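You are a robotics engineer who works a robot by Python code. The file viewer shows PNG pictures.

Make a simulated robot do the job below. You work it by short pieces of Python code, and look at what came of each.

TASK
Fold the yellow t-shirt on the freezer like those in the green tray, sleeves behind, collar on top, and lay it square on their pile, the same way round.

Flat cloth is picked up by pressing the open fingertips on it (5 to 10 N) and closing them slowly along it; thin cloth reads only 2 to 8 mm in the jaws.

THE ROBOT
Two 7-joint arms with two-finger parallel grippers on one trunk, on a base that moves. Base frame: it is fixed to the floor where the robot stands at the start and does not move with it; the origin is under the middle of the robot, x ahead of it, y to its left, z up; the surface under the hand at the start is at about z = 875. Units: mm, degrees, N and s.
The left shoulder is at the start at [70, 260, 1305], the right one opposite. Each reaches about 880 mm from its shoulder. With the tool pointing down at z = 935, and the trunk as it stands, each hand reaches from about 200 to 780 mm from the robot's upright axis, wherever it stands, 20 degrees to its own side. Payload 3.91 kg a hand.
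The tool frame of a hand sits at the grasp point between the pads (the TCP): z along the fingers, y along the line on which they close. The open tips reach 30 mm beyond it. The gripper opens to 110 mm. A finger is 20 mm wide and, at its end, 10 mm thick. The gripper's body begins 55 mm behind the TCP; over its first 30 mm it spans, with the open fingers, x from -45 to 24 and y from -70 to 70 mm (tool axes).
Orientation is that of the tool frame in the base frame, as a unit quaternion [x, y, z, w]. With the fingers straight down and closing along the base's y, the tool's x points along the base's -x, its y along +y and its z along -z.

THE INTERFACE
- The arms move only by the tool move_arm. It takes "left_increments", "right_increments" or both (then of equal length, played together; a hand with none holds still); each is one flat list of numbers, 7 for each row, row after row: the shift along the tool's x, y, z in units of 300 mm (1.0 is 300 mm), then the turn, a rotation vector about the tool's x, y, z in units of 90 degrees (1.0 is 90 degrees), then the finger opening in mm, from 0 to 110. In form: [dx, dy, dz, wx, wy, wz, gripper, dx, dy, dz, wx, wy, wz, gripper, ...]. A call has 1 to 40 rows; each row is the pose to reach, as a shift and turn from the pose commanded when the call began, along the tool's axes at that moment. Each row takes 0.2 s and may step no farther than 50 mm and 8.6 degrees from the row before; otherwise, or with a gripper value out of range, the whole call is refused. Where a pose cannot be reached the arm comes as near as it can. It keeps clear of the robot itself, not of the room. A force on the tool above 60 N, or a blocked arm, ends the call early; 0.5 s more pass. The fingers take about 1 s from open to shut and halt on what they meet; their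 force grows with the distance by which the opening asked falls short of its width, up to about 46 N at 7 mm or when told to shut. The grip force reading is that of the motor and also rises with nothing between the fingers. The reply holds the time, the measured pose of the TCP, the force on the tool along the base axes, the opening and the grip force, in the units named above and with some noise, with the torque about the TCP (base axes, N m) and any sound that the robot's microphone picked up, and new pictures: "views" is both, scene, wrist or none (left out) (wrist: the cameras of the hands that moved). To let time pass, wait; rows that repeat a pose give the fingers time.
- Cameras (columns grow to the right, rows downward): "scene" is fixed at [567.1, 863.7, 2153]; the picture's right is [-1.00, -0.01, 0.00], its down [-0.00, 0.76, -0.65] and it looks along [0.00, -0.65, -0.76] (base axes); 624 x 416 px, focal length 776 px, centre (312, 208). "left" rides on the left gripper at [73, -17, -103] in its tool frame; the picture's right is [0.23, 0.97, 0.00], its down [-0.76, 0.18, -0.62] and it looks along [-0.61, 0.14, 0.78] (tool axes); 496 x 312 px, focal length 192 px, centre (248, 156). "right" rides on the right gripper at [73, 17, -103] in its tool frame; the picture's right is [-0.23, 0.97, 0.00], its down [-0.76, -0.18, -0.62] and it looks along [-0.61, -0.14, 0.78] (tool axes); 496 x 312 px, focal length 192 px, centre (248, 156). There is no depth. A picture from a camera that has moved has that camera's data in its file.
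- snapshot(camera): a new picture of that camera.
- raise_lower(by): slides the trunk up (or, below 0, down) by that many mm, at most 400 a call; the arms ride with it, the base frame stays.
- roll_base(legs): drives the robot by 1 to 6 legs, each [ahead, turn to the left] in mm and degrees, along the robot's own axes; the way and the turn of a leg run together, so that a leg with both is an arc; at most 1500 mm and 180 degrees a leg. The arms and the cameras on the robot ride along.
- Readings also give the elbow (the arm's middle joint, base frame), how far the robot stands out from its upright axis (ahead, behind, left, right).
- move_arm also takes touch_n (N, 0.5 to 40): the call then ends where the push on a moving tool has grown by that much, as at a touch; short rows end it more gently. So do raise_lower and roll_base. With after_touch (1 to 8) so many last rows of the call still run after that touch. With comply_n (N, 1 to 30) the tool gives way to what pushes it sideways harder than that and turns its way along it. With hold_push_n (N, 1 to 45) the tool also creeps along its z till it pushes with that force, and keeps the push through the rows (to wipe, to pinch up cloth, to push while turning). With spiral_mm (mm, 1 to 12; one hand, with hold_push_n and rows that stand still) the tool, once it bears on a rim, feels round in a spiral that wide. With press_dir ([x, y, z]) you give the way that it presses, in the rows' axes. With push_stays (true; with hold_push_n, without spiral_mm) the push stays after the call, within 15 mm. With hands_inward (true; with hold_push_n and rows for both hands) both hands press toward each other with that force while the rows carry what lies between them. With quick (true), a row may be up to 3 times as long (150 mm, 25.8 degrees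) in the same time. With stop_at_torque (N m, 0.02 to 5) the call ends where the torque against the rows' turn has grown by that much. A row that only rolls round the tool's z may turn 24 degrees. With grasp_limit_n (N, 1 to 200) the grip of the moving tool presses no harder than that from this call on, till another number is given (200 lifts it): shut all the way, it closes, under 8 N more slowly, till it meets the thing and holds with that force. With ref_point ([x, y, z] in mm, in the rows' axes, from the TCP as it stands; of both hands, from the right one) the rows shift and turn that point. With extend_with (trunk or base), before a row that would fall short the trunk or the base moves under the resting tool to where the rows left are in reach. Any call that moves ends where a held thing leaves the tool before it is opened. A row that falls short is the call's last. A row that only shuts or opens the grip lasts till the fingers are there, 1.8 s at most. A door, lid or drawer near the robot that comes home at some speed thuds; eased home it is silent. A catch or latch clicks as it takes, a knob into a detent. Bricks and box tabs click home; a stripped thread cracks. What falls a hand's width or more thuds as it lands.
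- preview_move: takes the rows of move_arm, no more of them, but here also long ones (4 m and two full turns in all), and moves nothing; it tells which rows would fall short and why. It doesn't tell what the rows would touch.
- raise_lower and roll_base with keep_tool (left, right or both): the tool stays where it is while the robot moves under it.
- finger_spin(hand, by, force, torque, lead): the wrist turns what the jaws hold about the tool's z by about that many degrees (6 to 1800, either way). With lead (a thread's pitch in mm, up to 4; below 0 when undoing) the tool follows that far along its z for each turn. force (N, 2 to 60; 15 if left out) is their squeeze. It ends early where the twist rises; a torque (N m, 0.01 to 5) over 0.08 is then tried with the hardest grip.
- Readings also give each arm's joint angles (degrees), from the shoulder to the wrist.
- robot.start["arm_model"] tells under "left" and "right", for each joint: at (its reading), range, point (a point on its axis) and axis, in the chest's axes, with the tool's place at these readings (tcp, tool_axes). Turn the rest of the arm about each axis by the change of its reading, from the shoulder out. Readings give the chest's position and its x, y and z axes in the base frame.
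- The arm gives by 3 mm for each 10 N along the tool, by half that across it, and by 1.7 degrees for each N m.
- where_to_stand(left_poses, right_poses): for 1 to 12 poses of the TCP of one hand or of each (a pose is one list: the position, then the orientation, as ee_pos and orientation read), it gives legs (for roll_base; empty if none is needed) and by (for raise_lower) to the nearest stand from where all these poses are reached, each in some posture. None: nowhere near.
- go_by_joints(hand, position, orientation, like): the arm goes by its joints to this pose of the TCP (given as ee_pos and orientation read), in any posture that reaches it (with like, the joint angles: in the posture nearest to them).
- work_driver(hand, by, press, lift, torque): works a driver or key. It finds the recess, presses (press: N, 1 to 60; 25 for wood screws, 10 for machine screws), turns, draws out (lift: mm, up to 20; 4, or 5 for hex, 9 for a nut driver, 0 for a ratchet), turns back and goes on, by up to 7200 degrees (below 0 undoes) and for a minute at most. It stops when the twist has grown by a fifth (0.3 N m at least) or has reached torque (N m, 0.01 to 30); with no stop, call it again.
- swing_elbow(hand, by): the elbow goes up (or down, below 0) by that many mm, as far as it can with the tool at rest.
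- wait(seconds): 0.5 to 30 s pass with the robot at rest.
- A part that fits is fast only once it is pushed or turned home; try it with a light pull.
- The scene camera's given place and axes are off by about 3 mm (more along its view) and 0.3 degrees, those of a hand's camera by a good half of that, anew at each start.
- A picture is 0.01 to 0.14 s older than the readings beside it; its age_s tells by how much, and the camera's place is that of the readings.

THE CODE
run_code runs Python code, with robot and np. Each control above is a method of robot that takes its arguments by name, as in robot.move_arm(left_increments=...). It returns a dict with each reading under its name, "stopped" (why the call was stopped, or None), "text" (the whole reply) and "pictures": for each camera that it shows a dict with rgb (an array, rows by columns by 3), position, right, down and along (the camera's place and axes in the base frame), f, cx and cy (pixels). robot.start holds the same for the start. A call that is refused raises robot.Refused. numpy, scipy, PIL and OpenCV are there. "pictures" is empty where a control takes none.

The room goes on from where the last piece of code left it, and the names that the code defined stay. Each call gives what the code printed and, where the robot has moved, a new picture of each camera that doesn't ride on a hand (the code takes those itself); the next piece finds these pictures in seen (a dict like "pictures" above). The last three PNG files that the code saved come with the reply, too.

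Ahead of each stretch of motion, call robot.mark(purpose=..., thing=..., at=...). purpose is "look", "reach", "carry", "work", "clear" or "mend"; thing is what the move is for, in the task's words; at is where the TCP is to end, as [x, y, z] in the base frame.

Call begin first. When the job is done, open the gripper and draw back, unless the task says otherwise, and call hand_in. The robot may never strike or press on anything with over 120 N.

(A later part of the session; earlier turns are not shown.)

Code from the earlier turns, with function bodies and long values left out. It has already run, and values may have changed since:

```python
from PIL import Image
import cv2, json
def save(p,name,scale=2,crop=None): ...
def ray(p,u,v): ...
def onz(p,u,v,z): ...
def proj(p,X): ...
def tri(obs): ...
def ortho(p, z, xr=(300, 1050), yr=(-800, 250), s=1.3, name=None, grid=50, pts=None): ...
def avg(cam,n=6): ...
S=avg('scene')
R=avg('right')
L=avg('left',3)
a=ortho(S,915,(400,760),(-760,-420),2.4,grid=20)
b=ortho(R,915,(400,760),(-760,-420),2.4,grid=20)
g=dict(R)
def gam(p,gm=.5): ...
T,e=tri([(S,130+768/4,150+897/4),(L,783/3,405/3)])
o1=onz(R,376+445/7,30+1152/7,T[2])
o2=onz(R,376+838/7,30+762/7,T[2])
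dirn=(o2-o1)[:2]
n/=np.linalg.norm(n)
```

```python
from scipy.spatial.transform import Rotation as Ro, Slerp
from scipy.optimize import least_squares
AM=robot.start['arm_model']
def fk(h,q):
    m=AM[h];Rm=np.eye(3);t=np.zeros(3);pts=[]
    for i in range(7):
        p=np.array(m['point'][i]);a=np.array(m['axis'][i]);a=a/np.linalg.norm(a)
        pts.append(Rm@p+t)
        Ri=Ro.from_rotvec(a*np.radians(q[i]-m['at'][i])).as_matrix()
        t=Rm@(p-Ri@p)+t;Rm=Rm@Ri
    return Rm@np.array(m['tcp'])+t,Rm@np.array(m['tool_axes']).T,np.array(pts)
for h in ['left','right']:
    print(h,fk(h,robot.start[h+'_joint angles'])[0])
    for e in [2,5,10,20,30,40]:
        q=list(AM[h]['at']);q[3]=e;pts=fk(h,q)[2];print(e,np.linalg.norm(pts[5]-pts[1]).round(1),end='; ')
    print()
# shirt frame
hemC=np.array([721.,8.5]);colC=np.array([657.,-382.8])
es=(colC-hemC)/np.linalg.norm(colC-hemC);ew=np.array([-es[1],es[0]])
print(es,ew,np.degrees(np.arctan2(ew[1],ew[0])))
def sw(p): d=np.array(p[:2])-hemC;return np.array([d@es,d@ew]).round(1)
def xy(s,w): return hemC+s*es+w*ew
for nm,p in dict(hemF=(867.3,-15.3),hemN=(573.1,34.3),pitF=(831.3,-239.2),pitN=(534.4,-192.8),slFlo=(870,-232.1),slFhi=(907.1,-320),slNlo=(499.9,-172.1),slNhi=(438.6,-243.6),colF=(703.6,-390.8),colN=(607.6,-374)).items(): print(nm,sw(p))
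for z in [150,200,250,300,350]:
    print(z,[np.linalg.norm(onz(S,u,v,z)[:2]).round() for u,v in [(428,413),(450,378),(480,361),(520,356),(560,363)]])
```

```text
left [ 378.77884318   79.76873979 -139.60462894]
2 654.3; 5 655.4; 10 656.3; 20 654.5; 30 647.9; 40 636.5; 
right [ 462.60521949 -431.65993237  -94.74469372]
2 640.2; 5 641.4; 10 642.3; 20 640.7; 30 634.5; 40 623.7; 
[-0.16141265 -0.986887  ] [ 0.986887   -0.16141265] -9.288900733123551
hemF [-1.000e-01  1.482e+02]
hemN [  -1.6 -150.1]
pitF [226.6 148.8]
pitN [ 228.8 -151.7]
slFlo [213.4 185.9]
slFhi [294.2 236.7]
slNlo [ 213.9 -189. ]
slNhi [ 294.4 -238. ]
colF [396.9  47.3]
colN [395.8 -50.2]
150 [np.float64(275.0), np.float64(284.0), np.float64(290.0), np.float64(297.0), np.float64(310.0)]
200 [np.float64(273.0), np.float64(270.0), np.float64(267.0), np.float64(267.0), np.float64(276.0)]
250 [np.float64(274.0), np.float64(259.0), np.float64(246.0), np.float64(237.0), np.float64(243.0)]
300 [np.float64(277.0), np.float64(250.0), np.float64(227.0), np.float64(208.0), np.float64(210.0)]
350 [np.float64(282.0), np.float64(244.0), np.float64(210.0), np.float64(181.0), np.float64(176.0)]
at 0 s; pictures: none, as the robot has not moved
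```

```python
def ori(yaw,tilt=0,roll=0):
    # yaw: heading of the tool's -x (0 = start pose, camera toward robot). tilt>0: fingers point toward heading yaw. roll>0: fingers point to yaw+90
    return (Ro.from_euler('z',yaw,degrees=True)*Ro.from_euler('x',roll,degrees=True)*Ro.from_euler('y',-tilt,degrees=True)*Ro.from_quat([0,1,0,0]))
print(ori(0,30).as_matrix().round(2),ori(0,0,30).as_matrix().round(2))
def ik(h,pos,rot,stand,q0=None,margin=4,w=0.02):
    x,y,th,zc=stand
    Rb=Ro.from_euler('z',th,degrees=True)
    p=Rb.inv().apply(np.array(pos)-[x,y,zc]);Rt=(Rb.inv()*rot).as_matrix()
    rg=np.array(AM[h]['range']);lo=rg[:,0]+margin;hi=rg[:,1]-margin
    q0=np.clip(np.array(AM[h]['at'] if q0 is None else q0,float),lo+.1,hi-.1)
    def f(q):
        t,Rm,_=fk(h,q)
        return np.r_[t-p,200*Ro.from_matrix(Rt.T@Rm).as_rotvec(),w*(q-q0)]
    s=least_squares(f,q0,bounds=(lo,hi),max_nfev=60)
    pts=Rb.apply(fk(h,s.x)[2])+[x,y,zc]
    return s.x,np.linalg.norm(s.fun[:6]),pts
fa=np.radians(-16.6);ea=np.array([np.cos(fa),np.sin(fa)]);el=np.array([-ea[1],ea[0]])
def stand(a,l,th,zc): p=a*ea+l*el;return (p[0],p[1],th,zc)
import time;t0=time.time()
for (l,th) in [(60,-5),(0,-3),(-60,0),(-120,3)]:
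  for zc in [1305,1200]:
    st=stand(185,l,th,zc);out=[]
    for tl in [0,15]:
        ql,e1,pl=ik('left',[*xy(35,137),905],ori(-9.3,tl),st)
        qr,e2,pr=ik('right',[*xy(262,203),905],ori(15,tl),st)
        out.append((tl,round(e1),round(ql[3]),round(e2),round(qr[3])))
    print(l,th,zc,out)
print(time.time()-t0)
print(robot.where_to_stand(left_poses=[[*xy(35,137),905,*ori(-9.3).as_quat()]],right_poses=[[*xy(262,203),905,*ori(15).as_quat()]]))
```

```text
[[-0.87  0.    0.5 ]
 [ 0.    1.    0.  ]
 [-0.5   0.   -0.87]] [[-1.    0.    0.  ]
 [ 0.    0.87  0.5 ]
 [ 0.    0.5  -0.87]]
60 -5 1305 [(0, 85, 64, 207, 101), (15, 66, 70, 189, 103)]
60 -5 1200 [(0, 69, 69, 152, 97), (15, 49, 76, 126, 99)]
0 -3 1305 [(0, 100, 67, 224, 103), (15, 81, 72, 207, 104)]
0 -3 1200 [(0, 85, 72, 170, 99), (15, 65, 79, 146, 101)]
-60 0 1305 [(0, 119, 67, 236, 103), (15, 100, 73, 219, 105)]
-60 0 1200 [(0, 105, 73, 182, 100), (15, 85, 80, 160, 102)]
-120 3 1305 [(0, 140, 67, 250, 104), (15, 121, 72, 234, 105)]
-120 3 1200 [(0, 127, 72, 197, 100), (15, 107, 79, 176, 102)]
0.7803585529327393
{'stopped': None, 'text': 'legs: None\nby: None', 'legs': None, 'by': None, 'pictures': {}}
at 0 s; pictures: scene
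```

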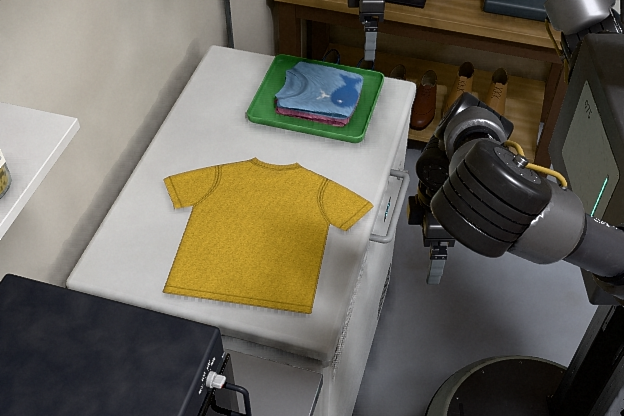

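```python
rng=np.random.default_rng(0)
def fkfast(h,q):
    m=AM[h];Rm=np.eye(3);t=np.zeros(3);pts=np.zeros((7,3));ax=np.zeros((7,3))
    for i in range(7):
        p=m['_p'][i];a=m['_a'][i];K=m['_K'][i];an=np.radians(q[i]-m['at'][i])
        pts[i]=Rm@p+t;ax[i]=Rm@a
        Ri=np.eye(3)+np.sin(an)*K+(1-np.cos(an))*(K@K)
        t=Rm@(p-Ri@p)+t;Rm=Rm@Ri
    return Rm@m['_t']+t,Rm@m['_R'],pts,ax
for h in AM:
    m=AM[h];m['_p']=np.array(m['point']);a=np.array(m['axis']);m['_a']=a/np.linalg.norm(a,axis=1)[:,None]
    m['_K']=[np.array([[0,-a[2],a[1]],[a[2],0,-a[0]],[-a[1],a[0],0]]) for a in m['_a']];m['_t']=np.array(m['tcp']);m['_R']=Ro.from_matrix(np.array(m['tool_axes']).T).as_matrix()
def ik(h,pos,rot,stand,q0=None,margin=3,it=80):
    x,y,th,zc=stand
    Rb=Ro.from_euler('z',th,degrees=True)
    p=Rb.inv().apply(np.array(pos,float)-[x,y,zc]);Rt=(Rb.inv()*rot).as_matrix()
    rg=np.array(AM[h]['range']);lo=rg[:,0]+margin;hi=rg[:,1]-margin
    q=np.clip(np.array(AM[h]['at'] if q0 is None else q0,float),lo,hi)
    for k in range(it):
        t,Rm,pts,ax=fkfast(h,q)
        e=np.r_[p-t,200*cv2.Rodrigues(Rt@Rm.T)[0].ravel()]
        if np.linalg.norm(e)<.3: break
        J=np.vstack([np.cross(ax,t-pts).T,200*ax.T])
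        free=np.ones(7,bool)
        for _ in range(3):
            Jf=J*free;dq=np.degrees(Jf.T@np.linalg.solve(Jf@Jf.T+np.eye(6)*(100+5*np.linalg.norm(e)),e))
            bad=((q<=lo)&(dq<0))|((q>=hi)&(dq>0))
            if not bad.any():break
            free&=~bad
        dq*=min(1,12/max(np.abs(dq).max(),1e-9));q=np.clip(q+dq,lo,hi)
    return q,np.linalg.norm(e),Rb.apply(pts)+[x,y,zc]
for h in AM:
    t,Rm,pts,ax=fkfast(h,[0,0,0,0,0,0,0]);print(h,t.round(),pts.round(),ax.round(2),Rm.round(2),sep='\n')
def ikm(h,pos,rot,st,n=12):
    rg=np.array(AM[h]['range']);out=[]
    for i in range(n):
        out.append(ik(h,pos,rot,st,None if i==0 else rng.uniform(rg[:,0],rg[:,1])))
    out.sort(key=lambda o:(round(o[1]),-o[2][3][2]));return out
st=stand(185,60,-5,1200)
for h,p,y in [('left',xy(35,137),-9.3),('right',xy(262,203),15)]:
    for o in ikm(h,[*p,905],ori(y),st,16)[:6]: print(h,o[0].round(),round(o[1]),o[2][3].round())
```

```text
left
[  70.  260. -878.]
[[  70.  188.    0.]
 [  70.  260.    0.]
 [  70.  260. -113.]
 [ 101.  260. -378.]
 [  70.  260. -610.]
 [  70.  260. -688.]
 [  70.  260. -743.]]
[[ 0. -1.  0.]
 [ 1. -0.  0.]
 [-0.  0.  1.]
 [ 0. -1.  0.]
 [ 1.  0.  0.]
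 [-0. -1.  0.]
 [-0.  0.  1.]]
[[-1. -0.  0.]
 [-0.  1. -0.]
 [-0. -0. -1.]]
right
[  70. -260. -878.]
[[  70. -188.    0.]
 [  70. -260.    0.]
 [  70. -260. -114.]
 [ 101. -260. -378.]
 [  70. -260. -610.]
 [  70. -260. -688.]
 [  70. -260. -743.]]
[[ 0. -1.  0.]
 [-1. -0. -0.]
 [ 0. -0. -1.]
 [ 0. -1.  0.]
 [-1. -0. -0.]
 [ 0. -1.  0.]
 [ 0. -0. -1.]]
[[-1. -0.  0.]
 [-0.  1. -0.]
 [-0. -0. -1.]]
left [  67.  -18.    2.   27.  -59. -101.   71.] 0 [ 619.  112. 1089.]
left [  96.  -20. -144.   34.  -55.   48.  153.] 2 [ 622.   81. 1213.]
left [ 87. -20. 144.   9.  71.  53. -95.] 6 [ 635.  115. 1157.]
left [ 87. -20. 144.   9.  71.  53. -95.] 6 [ 635.  115. 1157.]
left [ 108.  -12. -144.   68.  -33.   29. -169.] 64 [ 632.  129. 1292.]
left [ 108.  -12. -144.   68.  -33.   29. -169.] 64 [ 632.  129. 1292.]
right [  95.    0. -144.   33.  -58.   47.  114.] 0 [ 621. -277. 1209.]
right [  95.   -6.  144.   32.   59.   47. -147.] 0 [ 621. -272. 1207.]
right [  91.   -3. -143.   21.  -66.   48.  104.] 0 [ 621. -257. 1185.]
right [  90.   -2.  144.   18.   67.   50. -136.] 0 [ 618. -298. 1177.]
right [  68.    1.   12.   28.  -62. -102.   37.] 0 [ 601. -303. 1087.]
right [  58.   -2.   -7.   51.   14. -109.  -28.] 0 [ 578. -272. 1025.]
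at 0 s; pictures: none, as the robot has not moved
```

```python
from scipy.optimize import minimize
def ikmar(h,pos,rot,st,q0=None):
    # posture with the largest joint margin near seed; returns q, margin
    x,y,th,zc=st;Rb=Ro.from_euler('z',th,degrees=True)
    p=Rb.inv().apply(np.array(pos,float)-[x,y,zc]);Rt=(Rb.inv()*rot).as_matrix()
    rg=np.array(AM[h]['range'],float).copy();rg[6]=[-400,400];rg[3,0]=8
    if q0 is None:q0=[90,20,-105,65,-60,25,0]
    best=None
    q,e,_=ik(h,pos,rot,st,q0,margin=0)
    if e>1:
        q,e,_=ik(h,pos,rot,st,list(q0[:6])+[q0[6]+(150 if q[6]<0 else -150)],margin=0)
    def eq(v):
        t,Rm,_,_=fkfast(h,v[:7]);return np.r_[(p-t)/10,20*cv2.Rodrigues(Rt@Rm.T)[0].ravel()]
    s=minimize(lambda v:-v[7],np.r_[q,0],method='SLSQP',constraints=[dict(type='eq',fun=eq),dict(type='ineq',fun=lambda v:np.r_[v[:7]-rg[:,0]-v[7],rg[:,1]-v[:7]-v[7]])],options=dict(maxiter=40,ftol=1e-2))
    ok=np.linalg.norm(eq(s.x))<.2
    return s.x[:7],(s.x[7] if ok else -99),Rb.apply(fkfast(h,s.x[:7])[2])+[x,y,zc]
Y=170.7
poses=[('left',xy(35,137),Y,0),('left',xy(35,137),Y,-15),('right',xy(262,203),Y+25,0),('right',xy(262,203),Y+25,-15),('right',xy(262,203),Y+25,-25),
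 ('left',xy(35,-137),Y,0),('right',xy(262,-203),Y-25,0),('left',xy(35,-40),Y,25),('right',xy(262,20),Y,25)]
t0=time.time()
for (l,th) in [(60,-9),(60,0),(0,-5),(0,3),(-60,0),(-60,8),(-120,8)]:
  for zc in [1305,1240]:
    st=stand(190,l,th,zc)
    print(l,th,zc,[int(ikmar(h,[*p,905],ori(y,t),st)[1]) for h,p,y,t in poses])
print(time.time()-t0)
```

```text
60 -9 1305 [0, 1, -9, 1, 0, 1, 1, 1, 1]
60 -9 1240 [1, 1, -24, 1, 0, 1, 0, 0, 1]
60 0 1305 [-2478338943404516, 0, 0, 1, 0, 0, 1, 1, 1]
60 0 1240 [-8, 1, 1, 1, 0, 0, -5, 1, 1]
0 -5 1305 [-1, 0, -12, 1, 1, 1, 1, 0, 1]
0 -5 1240 [1, 0, -27, 0, 1, 1, 0, 0, 1]
0 3 1305 [-99, 1, 0, 0, 1, 0, 0, 1, 0]
0 3 1240 [-5, 1, 0, 1, 1, 1, -4, 0, 0]
-60 0 1305 [2, 1, -14, 0, 0, 0, 0, 1, 0]
-60 0 1240 [0, 1, 15, 1, 0, 1, 0, 0, 0]
-60 8 1305 [-99, -21, 1, 0, 0, 0, 1, 0, 1]
-60 8 1240 [-99, 1, 0, 1, 1, 1, 0, 1, 1]
-120 8 1305 [-99, 0, 22, 1, 1, 0, 0, -1, 1]
-120 8 1240 [-99, 0, 0, 1, 1, 1, 1, 1, 0]
1.6140422821044922
at 0 s; pictures: none, as the robot has not moved
```

```python
def scan(h,pos,rot,st,q0=None,n=45,step=5):
    x,y,th,zc=st;Rb=Ro.from_euler('z',th,degrees=True)
    p=Rb.inv().apply(np.array(pos,float)-[x,y,zc]);Rt=(Rb.inv()*rot).as_matrix()
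    def EJ(q):
        t,Rm,pts,ax=fkfast(h,q)
        return np.r_[p-t,200*cv2.Rodrigues(Rt@Rm.T)[0].ravel()],np.vstack([np.cross(ax,t-pts).T,200*ax.T]),pts
    def solve(q,it):
        for k in range(it):
            e,J,pts=EJ(q);ne=np.linalg.norm(e)
            if ne<.5:return q,J,pts
            dq=np.degrees(J.T@np.linalg.solve(J@J.T+np.eye(6)*(10+5*ne),e));q=q+dq*min(1,10/np.abs(dq).max())
        return None
    if q0 is None:q0=[90,20,-105,65,-60,25,0]
    r=solve(np.array(q0,float),80)
    if r is None:return []
    out=[]
    for sg in [1,-1]:
        q,J,pts=r;prev=None
        for k in range(n):
            out.append((q.copy(),Rb.apply(pts)+[x,y,zc]))
            v=np.linalg.svd(J)[2][-1]
            v=v*sg*np.sign(v[2]) if prev is None else v*np.sign(v@prev)
            prev=v;s=solve(q+step*v,8)
            if s is None:break
            q,J,pts=s
            if mar(h,q)<-25 and k>12:break
    return out
def mar(h,q):
    rg=np.array(AM[h]['range'])[:6];return min((q[:6]-rg[:,0]).min(),(rg[:,1]-q[:6]).min())
def ikmar(h,pos,rot,st,q0=None):
    o=scan(h,pos,rot,st,q0)
    if not o:return np.zeros(7),-99,None
    q,pts=max(o,key=lambda a:mar(h,a[0]));return q,mar(h,q),pts
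t0=time.time()
for (l,th) in [(60,-9),(60,0),(0,-5),(0,3),(-60,0),(-60,8),(-120,8)]:
  for zc in [1305,1240]:
    st=stand(190,l,th,zc)
    print(l,th,zc,[int(ikmar(h,[*p,905],ori(y,t),st)[1]) for h,p,y,t in poses])
print(time.time()-t0)
```

```text
60 -9 1305 [7, 21, -23, 30, 39, 23, 9, 19, 15]
60 -9 1240 [11, 22, -10, 29, 36, 23, 2, 21, 14]
60 0 1305 [-99, 7, 19, 33, 40, 16, 2, 3, 19]
60 0 1240 [-18, 7, 18, 29, 35, 17, -4, 6, 17]
0 -5 1305 [-1, 22, -23, 29, 38, 23, 11, 18, 16]
0 -5 1240 [9, 23, -10, 28, 35, 23, 4, 19, 16]
0 3 1305 [-99, 4, 17, 32, 38, 21, 5, 5, 19]
0 3 1240 [-22, 9, 18, 28, 35, 22, -1, 8, 18]
-60 0 1305 [-20, 20, -22, 30, 38, 23, 15, 15, 18]
-60 0 1240 [-7, 21, -10, 28, 34, 24, 8, 15, 17]
-60 8 1305 [-99, -1, 17, 31, 37, 23, 9, 0, 20]
-60 8 1240 [-99, 3, 18, 29, 33, 25, 1, 4, 20]
-120 8 1305 [-99, 0, -12, 30, 36, 24, 17, -2, 19]
-120 8 1240 [-99, 9, 0, 28, 33, 24, 10, 7, 19]
1.4779160022735596
at 0 s; pictures: none, as the robot has not moved
```

```python
pc=np.array([558.,-592.]);pu=np.array([np.cos(np.radians(-14.5)),np.sin(np.radians(-14.5))]);pv=np.array([-pu[1],pu[0]])
def rep(ps,st): 
    o=[]
    for h,p,z,y,t,r in ps:
        q,m,_=ikmar(h,[*p,z],ori(y,t,r),st);o.append(f"{int(m)}/{int((q[6]+180)%360-180)}")
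    return ' '.join(f"{s:>8}" for s in o)
far=[('left',xy(35,137),905,Y,-12,0),('right',xy(262,203),905,Y+20,-12,0),('left',xy(35,40),915,Y,-40,0),('right',xy(262,-25),915,Y-15,-40,0)]
near=[('left',xy(35,-137),905,Y,0,0),('right',xy(262,-203),905,Y-20,-10,0),('left',xy(35,-40),915,Y,30,0),('right',xy(262,25),915,Y+15,30,0)]
half=[('left',xy(345,-60),910,Y,-15,0),('right',xy(345,60),910,Y,10,0),('left',xy(40,-60),920,Y,-15,40),('right',xy(40,60),920,Y,10,40),('left',xy(165,-60),915,Y,-15,0),('right',xy(165,60),915,Y,10,0)]
put=[('left',pc+90*pu+60*pv,1110,Y-95,-15,0),('right',pc+90*pu-60*pv,1110,Y-95,10,0),('left',pc-65*pu+60*pv,955,Y-95,-15,0),('right',pc-65*pu-60*pv,955,Y-95,10,0)]
for l in [-30,-80,-130]:
    print('l',l)
    for th in [-5,0,5]:
        st=stand(190,l,th,1305);print(th,rep(far,st),'|',rep(near,st))
    for th in [0,15,30]:
        st=stand(190,l,th,1305);print(' half',th,rep(half,st))
    for th in [-30,-45,-60]:
        st=stand(190,l,th,1380);print(' put',th,rep(put,st))
```

```text
l -30
-5   23/-43   18/-60   35/-94     7/57 |     23/5    12/68   14/-31   -5/-50
0   15/-97   29/-59   35/-88     4/65 |     24/1     9/75    9/-41    8/-50
5    0/-33   30/-53   32/-77     2/73 |    23/-1     5/82   -4/-38   13/-41
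 half 0  -7/-116   21/-26   38/-42    -99/0     12/0   20/-17
 half 15    -42/5   22/-20   38/-45   -57/53    0/-29    24/-5
 half 30    -99/0   21/-19   18/-53   -29/-3 -10/-140     23/0
 put -30    -99/0    14/11  -4/-145    28/28
 put -45   18/-90    -99/0   18/-87    27/20
 put -60   29/-74    -99/0   33/-62    -4/25
l -80
-5   27/-42   -8/-38  38/-103     8/53 |     23/0    12/66   13/-38  -16/-31
0  19/-100   20/-56  38/-100     7/61 |    23/-4    15/72    9/-45   -3/-46
5    4/-40   28/-55   37/-41     5/68 |    23/-8    12/79   -5/-48   10/-44
 half 0  -3/-105   21/-24   39/-46    -99/0     18/0   10/-14
 half 15 -14/-126   22/-16   43/-47    -99/0    6/-24    23/-5
 half 30    -49/5   22/-14   21/-56   -46/28  -7/-139     23/0
 put -30    0/-72    18/24   6/-103    28/36
 put -45   28/-82    -99/0   25/-75    27/27
 put -60   28/-74    -99/0   31/-61     4/26
l -130
-5   28/-48    -99/0   41/-44     4/47 |    23/-9     9/62   11/-43   -25/-4
0  23/-113   -9/-32   42/-46     7/55 |   24/-12    12/68    7/-52  -16/-26
5    4/-48   21/-53   42/-51     8/63 |   24/-15    14/74   -8/-51   -3/-40
 half 0    2/-13   21/-23   42/-49    -99/0    24/-2    -7/-6
 half 15  -8/-129   22/-13   46/-49    -99/0   12/-24    21/-9
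 half 30  -41/-18    23/-9   23/-60    -99/0   -3/-58     24/1
 put -30   10/-97    20/31   15/-93    29/43
 put -45   29/-80   -15/59   31/-68    28/35
 put -60   28/-73    -99/0   31/-60     3/28
at 0 s; pictures: none, as the robot has not moved
```

```python
tg=185*ea-70*el
brg=np.degrees(np.arctan2(tg[1],tg[0]));d=np.linalg.norm(tg);print(tg,brg,d)
robot.mark(purpose='reach',thing='yellow t-shirt',at=[*(np.array([379,79])+tg),1165])
r=robot.roll_base(legs=[[0,brg],[d,0],[0,-brg-0.5]])
print(r['text'])
```

```text
[ 157.29149056 -119.93492818] -37.32555886556054 197.80040444852483
t: 5.8
left_ee_pos: [533.3, -45.1, 1164.8]
left_orientation: [0.009, 1.0, 0.0, 0.001]
left_wrist_force: [0.2, 0.0, 0.0]
left_wrist_torque: [-0.01, 0.04, 0.01]
left_grip_width: 109.9
left_grasp_force: 0.0
left_joint angles: [127.0, 11.2, -108.1, 127.9, -59.5, 22.3, -153.0]
left_elbow: [536.0, 180.0, 1524.0]
right_ee_pos: [607.9, -558.3, 1209.2]
right_orientation: [0.01, 1.0, 0.0, 0.0]
right_wrist_force: [0.0, -0.2, -0.2]
right_wrist_torque: [0.02, -0.01, 0.01]
right_grip_width: 109.9
right_grasp_force: 0.2
right_joint angles: [-33.5, 132.4, 34.9, 108.6, -71.5, 30.1, 138.2]
right_elbow: [383.0, -649.0, 1515.0]
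trunk travel left (down, up): [-815.0, 125.0]
robot x, y, heading: [151.3, -113.4, -1.0]
stands out: [520.0, 280.0, 380.0, 610.0]
chest position: [153.3, -118.3, 1304.7]
chest axes: [[0.9998, -0.018, -0.0001], [0.018, 0.9998, 0.0005], [0.0, -0.0005, 1.0]]
at 6 s; pictures: scene
```

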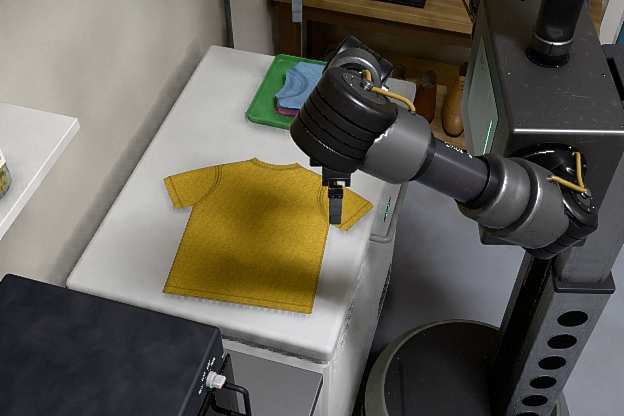

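```python
last=r
def cur_stand(r=None):
    r=r or last;c=r['chest position'];a=r['chest axes'][0]
    return (c[0],c[1],np.degrees(np.arctan2(a[1],a[0])),c[2])
st=cur_stand();print(st)
R1=avg('right',4);L1=avg('left',4)
save(R1,'r.png',2.5);save(L1,'l.png',2.5)
b=ortho(R1,915,(400,760),(-760,-420),2.4,grid=20,name='o1.png')
def wfk(h,q,st):
    Rb=Ro.from_euler('z',st[2],degrees=True);t,Rm,pts,_=fkfast(h,q);o=np.array([st[0],st[1],st[3]])
    return Rb.apply(t)+o,Rb*Ro.from_matrix(Rm),Rb.apply(pts)+o
pre=np.r_[xy(300,130),1060]
q,m,pts=ikmar('right',pre,ori(Y+20,-12),st);print(pre,q.round(),m)
q0=np.array(last['right_joint angles'])
for a in np.linspace(0,1,9):
    t,ro,pp=wfk('right',q0+(q-q0)*a,st);print(t.round(),pp[3].round(),ro.as_matrix()[:,2].round(2))
```

```text
(153.3, -118.3, np.float64(-1.0314189091205341), 1304.7)
[ 800.87151678 -308.549745   1060.        ] [ 106.   17. -122.   79.  -59.   11.  -37.] 25.31407700503739
[ 608. -558. 1209.] [ 383. -650. 1515.] [-0.  0. -1.]
[ 568. -664. 1194.] [ 292. -711. 1474.] [ 0.12  0.11 -0.99]
[ 539. -704. 1126.] [ 240. -748. 1391.] [ 0.21  0.27 -0.94]
[ 549. -672. 1039.] [ 245. -758. 1296.] [ 0.24  0.45 -0.86]
[ 594. -583.  974.] [ 302. -740. 1220.] [ 0.2   0.59 -0.78]
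[ 648. -470.  949.] [ 393. -697. 1191.] [ 0.09  0.65 -0.75]
[ 694. -370.  958.] [ 487. -633. 1217.] [-0.01  0.58 -0.82]
[ 740. -314.  990.] [ 555. -555. 1292.] [ 0.01  0.36 -0.93]
[ 801. -309. 1060.] [ 577. -468. 1394.] [ 0.2   0.04 -0.98]
at 6 s; pictures: r.png, l.png, o1.png
```

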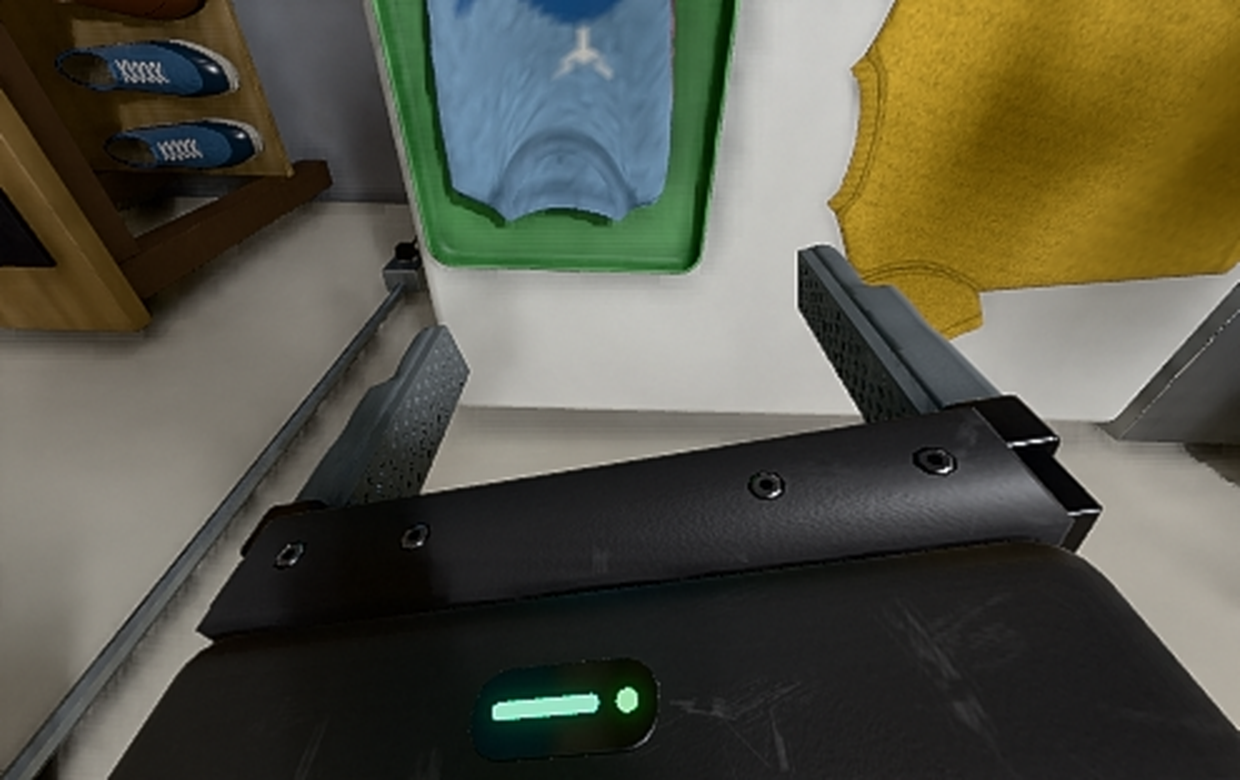

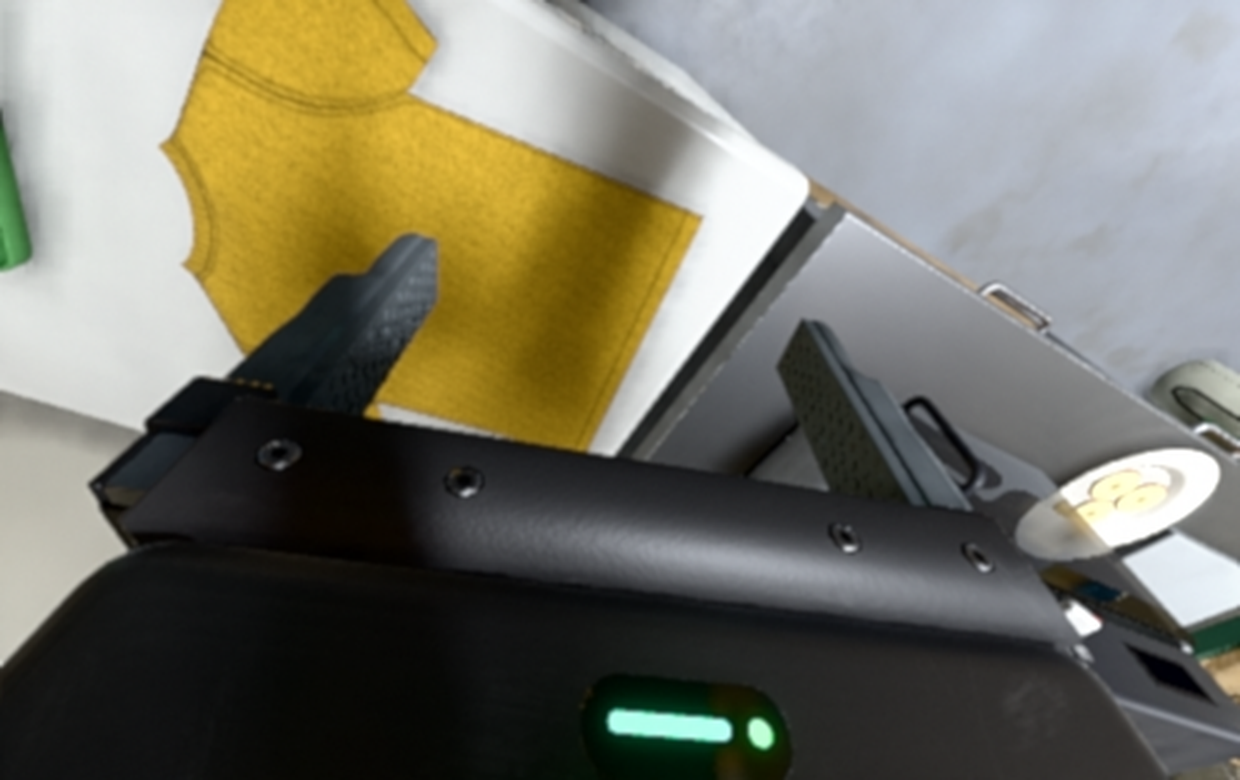

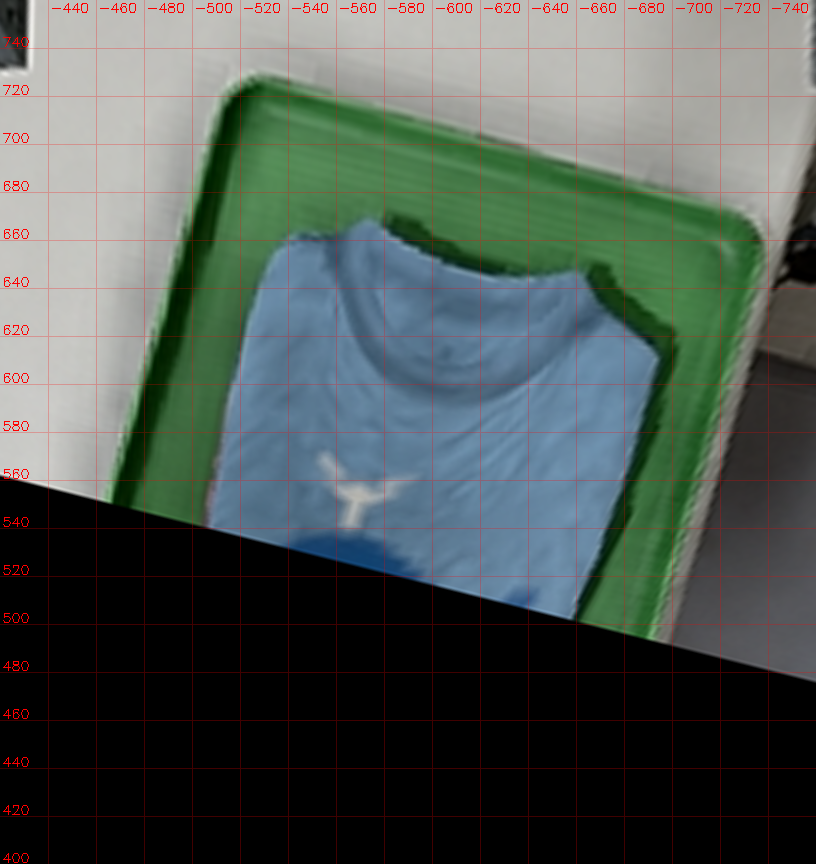

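```python
CMD={}
def sync(r,hands=('left','right')):
    for h in hands: CMD[h]=(np.array(r[h+'_ee_pos'],float),Ro.from_quat(r[h+'_orientation']))
sync(last)
GR={'left':110.,'right':110.}
def rows(h,path):
    p0,r0=CMD[h];out=[]
    for p,ro,g in path:
        out+=list(r0.inv().apply(np.array(p,float)-p0)/300)+list((r0.inv()*ro).as_rotvec(degrees=True)/90)+[float(np.clip(g,0,110))]
    return [float(x) for x in out]
def steps(h,path):
    p,r=CMD[h];a=b=0
    for p1,r1,g in path:
        a=max(a,np.linalg.norm(np.array(p1)-p));b=max(b,np.degrees((r.inv()*r1).magnitude()));p,r=np.array(p1),r1
    return round(a,1),round(b,1)
def show(r):
    print('t',r['t'],'stopped',r['stopped'])
    for h in ['left','right']:
        if h+'_ee_pos' in r: print(h,r[h+'_ee_pos'],'F',r[h+'_wrist_force'],'T',r[h+'_wrist_torque'],'w',r[h+'_grip_width'],'gf',r[h+'_grasp_force'],'q',np.round(r[h+'_joint angles']),r[h+'_elbow'])
    known=('t:','left_','right_','trunk','robot x','stands','chest')
    for ln in r['text'].split('\n'):
        if not ln.startswith(known): print('  ',ln)
def preview(left=None,right=None):
    kw={}
    if left:kw['left_increments']=rows('left',left);print('L steps',steps('left',left))
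    if right:kw['right_increments']=rows('right',right);print('R steps',steps('right',right))
    print(robot.preview_move(**kw)['text'])
def move(left=None,right=None,**kw):
    global last
    if left:kw['left_increments']=rows('left',left)
    if right:kw['right_increments']=rows('right',right)
    kw.setdefault('views','none')
    r=robot.move_arm(**kw);last=r
    for h,p in (('left',left),('right',right)):
        if p:
            GR[h]=p[-1][2]
            if r['stopped'] or 'hold_push_n' in kw or 'touch_n' in kw or np.linalg.norm(np.array(r[h+'_ee_pos'])-p[-1][0])>6: sync(r,[h])
            else: CMD[h]=(np.array(p[-1][0],float),p[-1][1])
    show(r);return r
def ease(n,k=1.):
    t=np.arange(1,n+1)/n;return (1-k)*t+k*(1-np.cos(np.pi*t))/2
from scipy.interpolate import CubicSpline,PchipInterpolator
def spline(keys,n,k=.6,ts=None):
    # keys: rows of x,y,z,yaw,tilt,roll,grip (first = present)
    K=np.array(keys,float)
    if ts is None: ts=np.linspace(0,1,len(K))
    V=PchipInterpolator(ts,K)(ease(n,k))
    return [(v[:3],ori(*v[3:6]),v[6]) for v in V]
def tcp(tip,yaw,tilt=0,roll=0):
    return np.array(tip,float)-30*ori(yaw,tilt,roll).as_matrix()[:,2]
pl=spline([[*CMD['left'][0],-1,0,0,110],[*tcp([*xy(36,137),940],Y,-12),Y,-12,0,40]],25,.3)
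pr=spline([[*CMD['right'][0],-1,0,0,110],[*tcp([*xy(262,203),940],Y+20,-12),Y+20,-12,0,40]],25,.1)
preview(left=pl);preview(right=pr)
```

```text
L steps (np.float64(17.2), np.float64(8.1))
every row is in reach
R steps (np.float64(19.0), np.float64(8.1))
right hand would fall short: row 11, 12, 13, 14, 15, 16, 17, 18, 19, 20, 21, 22, 23, 24, 25 (row 11: joint 1, 2 at its end (1 is at the shoulder); short by 21.0 mm and 8.0 degrees; another posture of the arm reaches the last pose; with extend_with the robot looks for a place from which the rows are in reach)
at 6 s; pictures: scene
```

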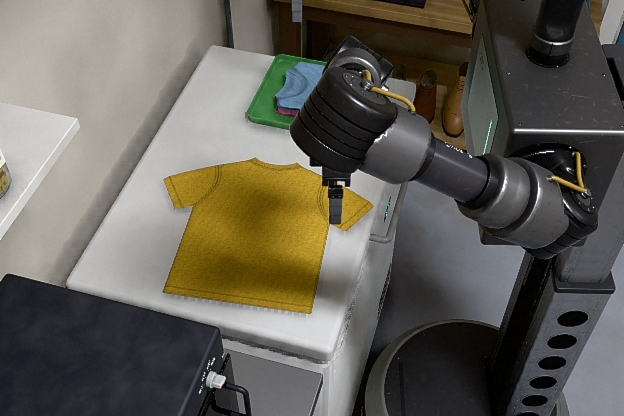

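```python
pre=np.r_[xy(275,175),1050]
q,m,pts=ikmar('right',pre,ori(Y+20,-12),st);print(pre,q.round(),m)
robot.mark(purpose='reach',thing='far sleeve of the yellow t-shirt',at=[float(v) for v in pre])
try:
    r=robot.go_by_joints(hand='right',position=[float(v) for v in pre],orientation=[float(v) for v in ori(Y+20,-12).as_quat()],like=[float(v) for v in q])
    last=r;sync(r,['right']);show(r)
    R2=avg('right',4);save(R2,'r.png',2.5)
    ortho(R2,877,(560,960),(-450,50),2.2,grid=50,name='o1.png',pts=[xy(262,203),xy(294.3,237.3),xy(213.6,187.5),xy(227.7,150)])
except robot.Refused as e: print(e)
```

```text
[ 849.31674808 -291.14113897 1050.        ] [ 101.    9. -121.   59.  -61.   17.  -47.] 23.40360878447256
t 11.2 stopped None
left [533.4, -44.8, 1164.7] F [0.0, 0.2, 0.1] T [-0.03, 0.0, 0.01] w 109.9 gf 0.1 q [ 127.   11. -108.  128.  -60.   22. -153.] [535.0, 180.0, 1524.0]
right [849.6, -291.7, 1050.1] F [-0.1, -0.1, 0.0] T [0.0, -0.03, -0.02] w 109.9 gf 0.1 q [ 101.    9. -119.   58.  -62.   16.  -48.] [592.0, -419.0, 1361.0]
at 11 s; pictures: scene, r.png, o1.png
```

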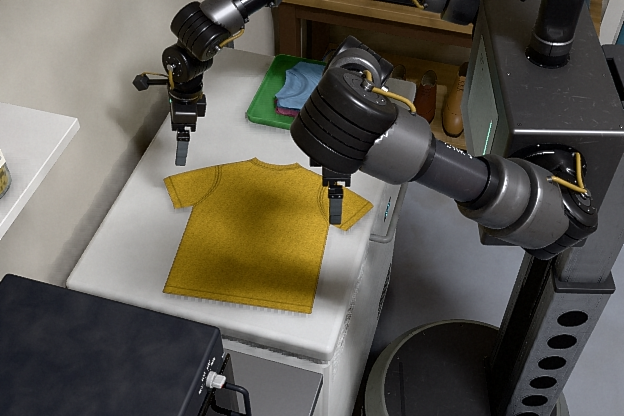

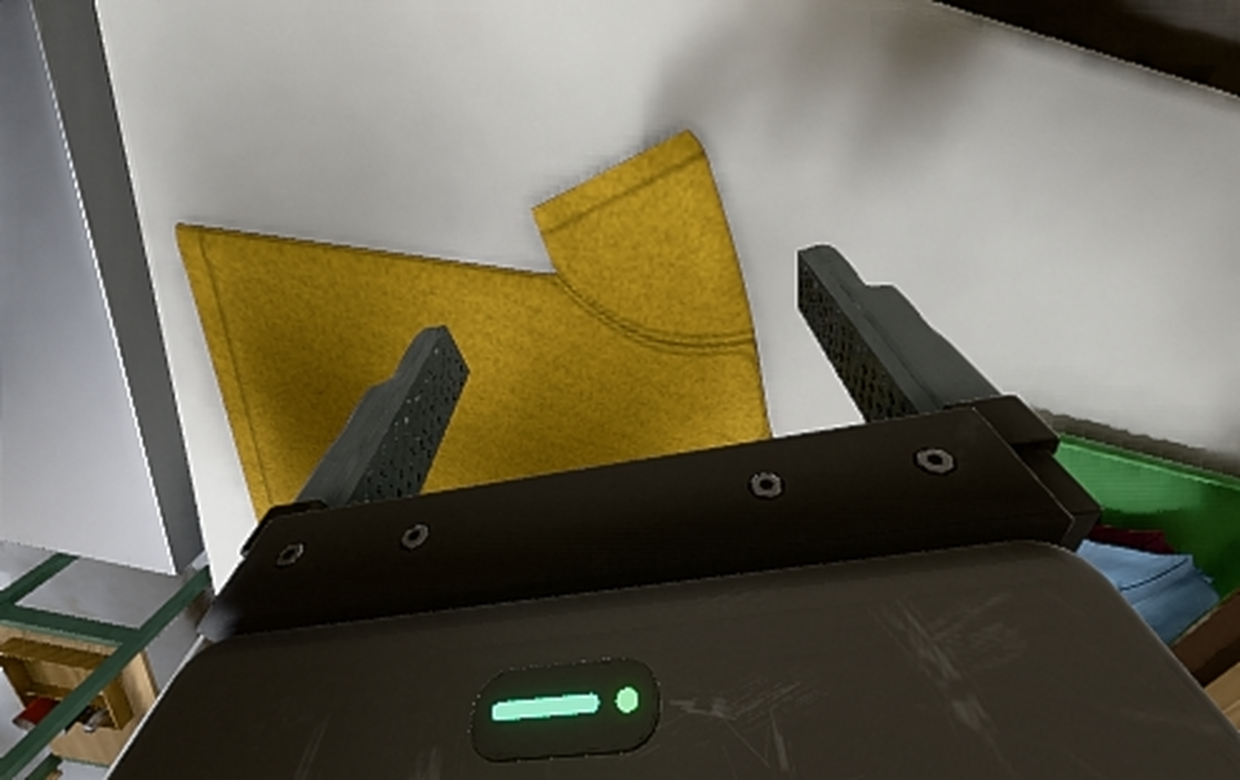

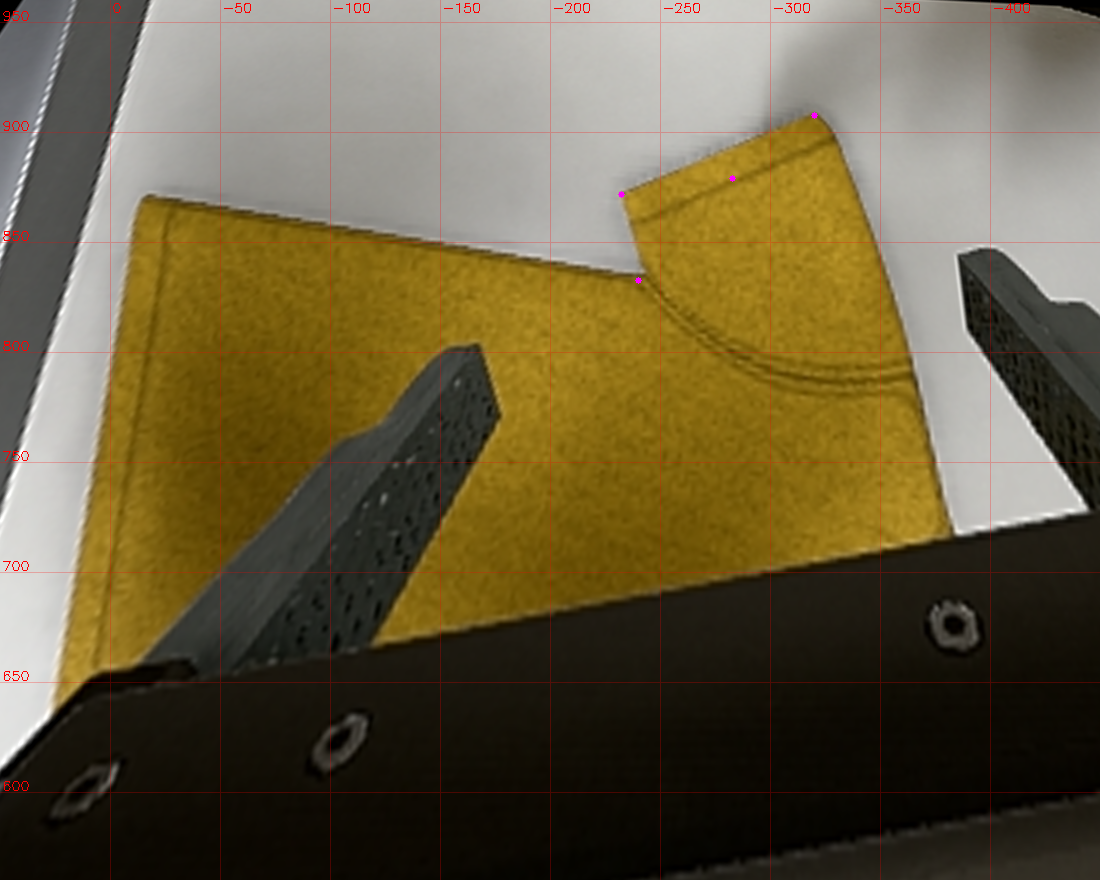

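```python
for tl in [0,-4,-7,-10]:
    print('tilt',tl)
    pl=spline([[*CMD['left'][0],-1,0,0,110],[*tcp([*xy(34,140),876],Y,tl),Y,tl,0,40]],25,.3)
    pr=spline([[*CMD['right'][0],Y+20,-12,0,110],[*tcp([*xy(264,205),876],Y+28,tl),Y+28,tl,0,40]],25,.3)
    preview(left=pl,right=pr)
```

```text
tilt 0
L steps (np.float64(19.3), np.float64(8.0))
R steps (np.float64(6.9), np.float64(0.7))
left hand would fall short: row 23, 24, 25 (row 23: joint 3 at its end (1 is at the shoulder); short by 6.0 mm and 2.0 degrees; another posture of the arm reaches the last pose; with extend_with the robot looks for a place from which the rows are in reach)
right hand would fall short: row 17, 18, 19, 20, 21, 22, 23, 24, 25 (row 17: joint 3 at its end (1 is at the shoulder); short by 8.0 mm and 1.0 degrees; the last pose is in reach with the trunk moved by -50.0 mm; with extend_with the robot looks for a place from which the rows are in reach)
tilt -4
L steps (np.float64(19.2), np.float64(8.0))
R steps (np.float64(6.9), np.float64(0.5))
left hand would fall short: row 25 (row 25: joint 3 at its end (1 is at the shoulder); short by 9.0 mm and 4.0 degrees; another posture of the arm reaches the last pose; with extend_with the robot looks for a place from which the rows are in reach)
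right hand would fall short: row 20, 21, 22, 23, 24, 25 (row 20: joint 3 at its end (1 is at the shoulder); short by 7.0 mm and 1.0 degrees; another posture of the arm reaches the last pose; with extend_with the robot looks for a place from which the rows are in reach)
tilt -7
L steps (np.float64(19.2), np.float64(8.0))
R steps (np.float64(6.9), np.float64(0.4))
right hand would fall short: row 23, 24, 25 (row 23: joint 3 at its end (1 is at the shoulder); short by 4.0 mm and 0.0 degrees; another posture of the arm reaches the last pose; with extend_with the robot looks for a place from which the rows are in reach)
tilt -10
L steps (np.float64(19.1), np.float64(8.1))
R steps (np.float64(6.9), np.float64(0.4))
every row is in reach
at 11 s; pictures: scene
```

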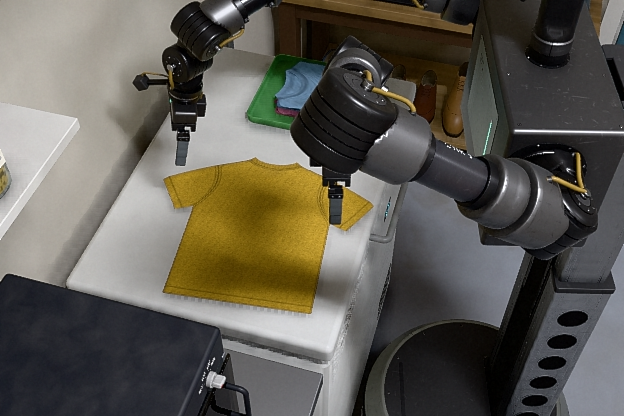

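```python
gl=xy(34,141);gr=xy(263,207)
KL=[*tcp([*gl,892],Y,-8),Y,-8,0,40];KR=[*tcp([*gr,892],Y+30,-11),Y+30,-11,0,40]
midL=[*(np.array(KL[:2])+[-25,0]),1000,Y-35,-8,0,45]
pl=spline([[*CMD['left'][0],-1,0,0,110],midL,KL],26,.25,ts=[0,.76,1])
pr=spline([[*CMD['right'][0],Y+20,-12,0,110],KR],26,1)
preview(left=pl,right=pr)
robot.mark(purpose='reach',thing='far hem corner and far sleeve of the yellow t-shirt',at=[float(v) for v in KL[:3]])
r=move(pl,pr)
def look(n=2,sc=2.2):
    global Lp,Rp,Sp
    Lp=avg('left',n);Rp=avg('right',n);Sp=avg('scene',n)
    save(Lp,'l.png',sc);save(Rp,'r.png',sc);save(Sp,'s.png',4,(130,30,430,340))
look()
```

```text
L steps (np.float64(20.4), np.float64(7.7))
R steps (np.float64(7.9), np.float64(0.6))
every row is in reach
t 17.1 stopped None
left [850.8, -46.1, 921.2] F [0.3, -0.3, -0.1] T [0.05, 0.05, 0.0] w 39.4 gf 0.1 q [  82.  -12. -128.   20.  -60.   25.  -53.] [584.0, 30.0, 1237.0]
right [877.1, -285.5, 921.2] F [-0.2, 0.0, 0.3] T [0.01, -0.02, 0.01] w 39.4 gf 0.1 q [  85.   -3. -134.   28.  -49.   29.  -63.] [592.0, -344.0, 1248.0]
   left joints allow a turn about the tool's z of: [140.0, -230.0]
   right joints allow a turn about the tool's z of: [240.0, -120.0]
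at 17 s; pictures: scene, l.png, r.png, s.png
```

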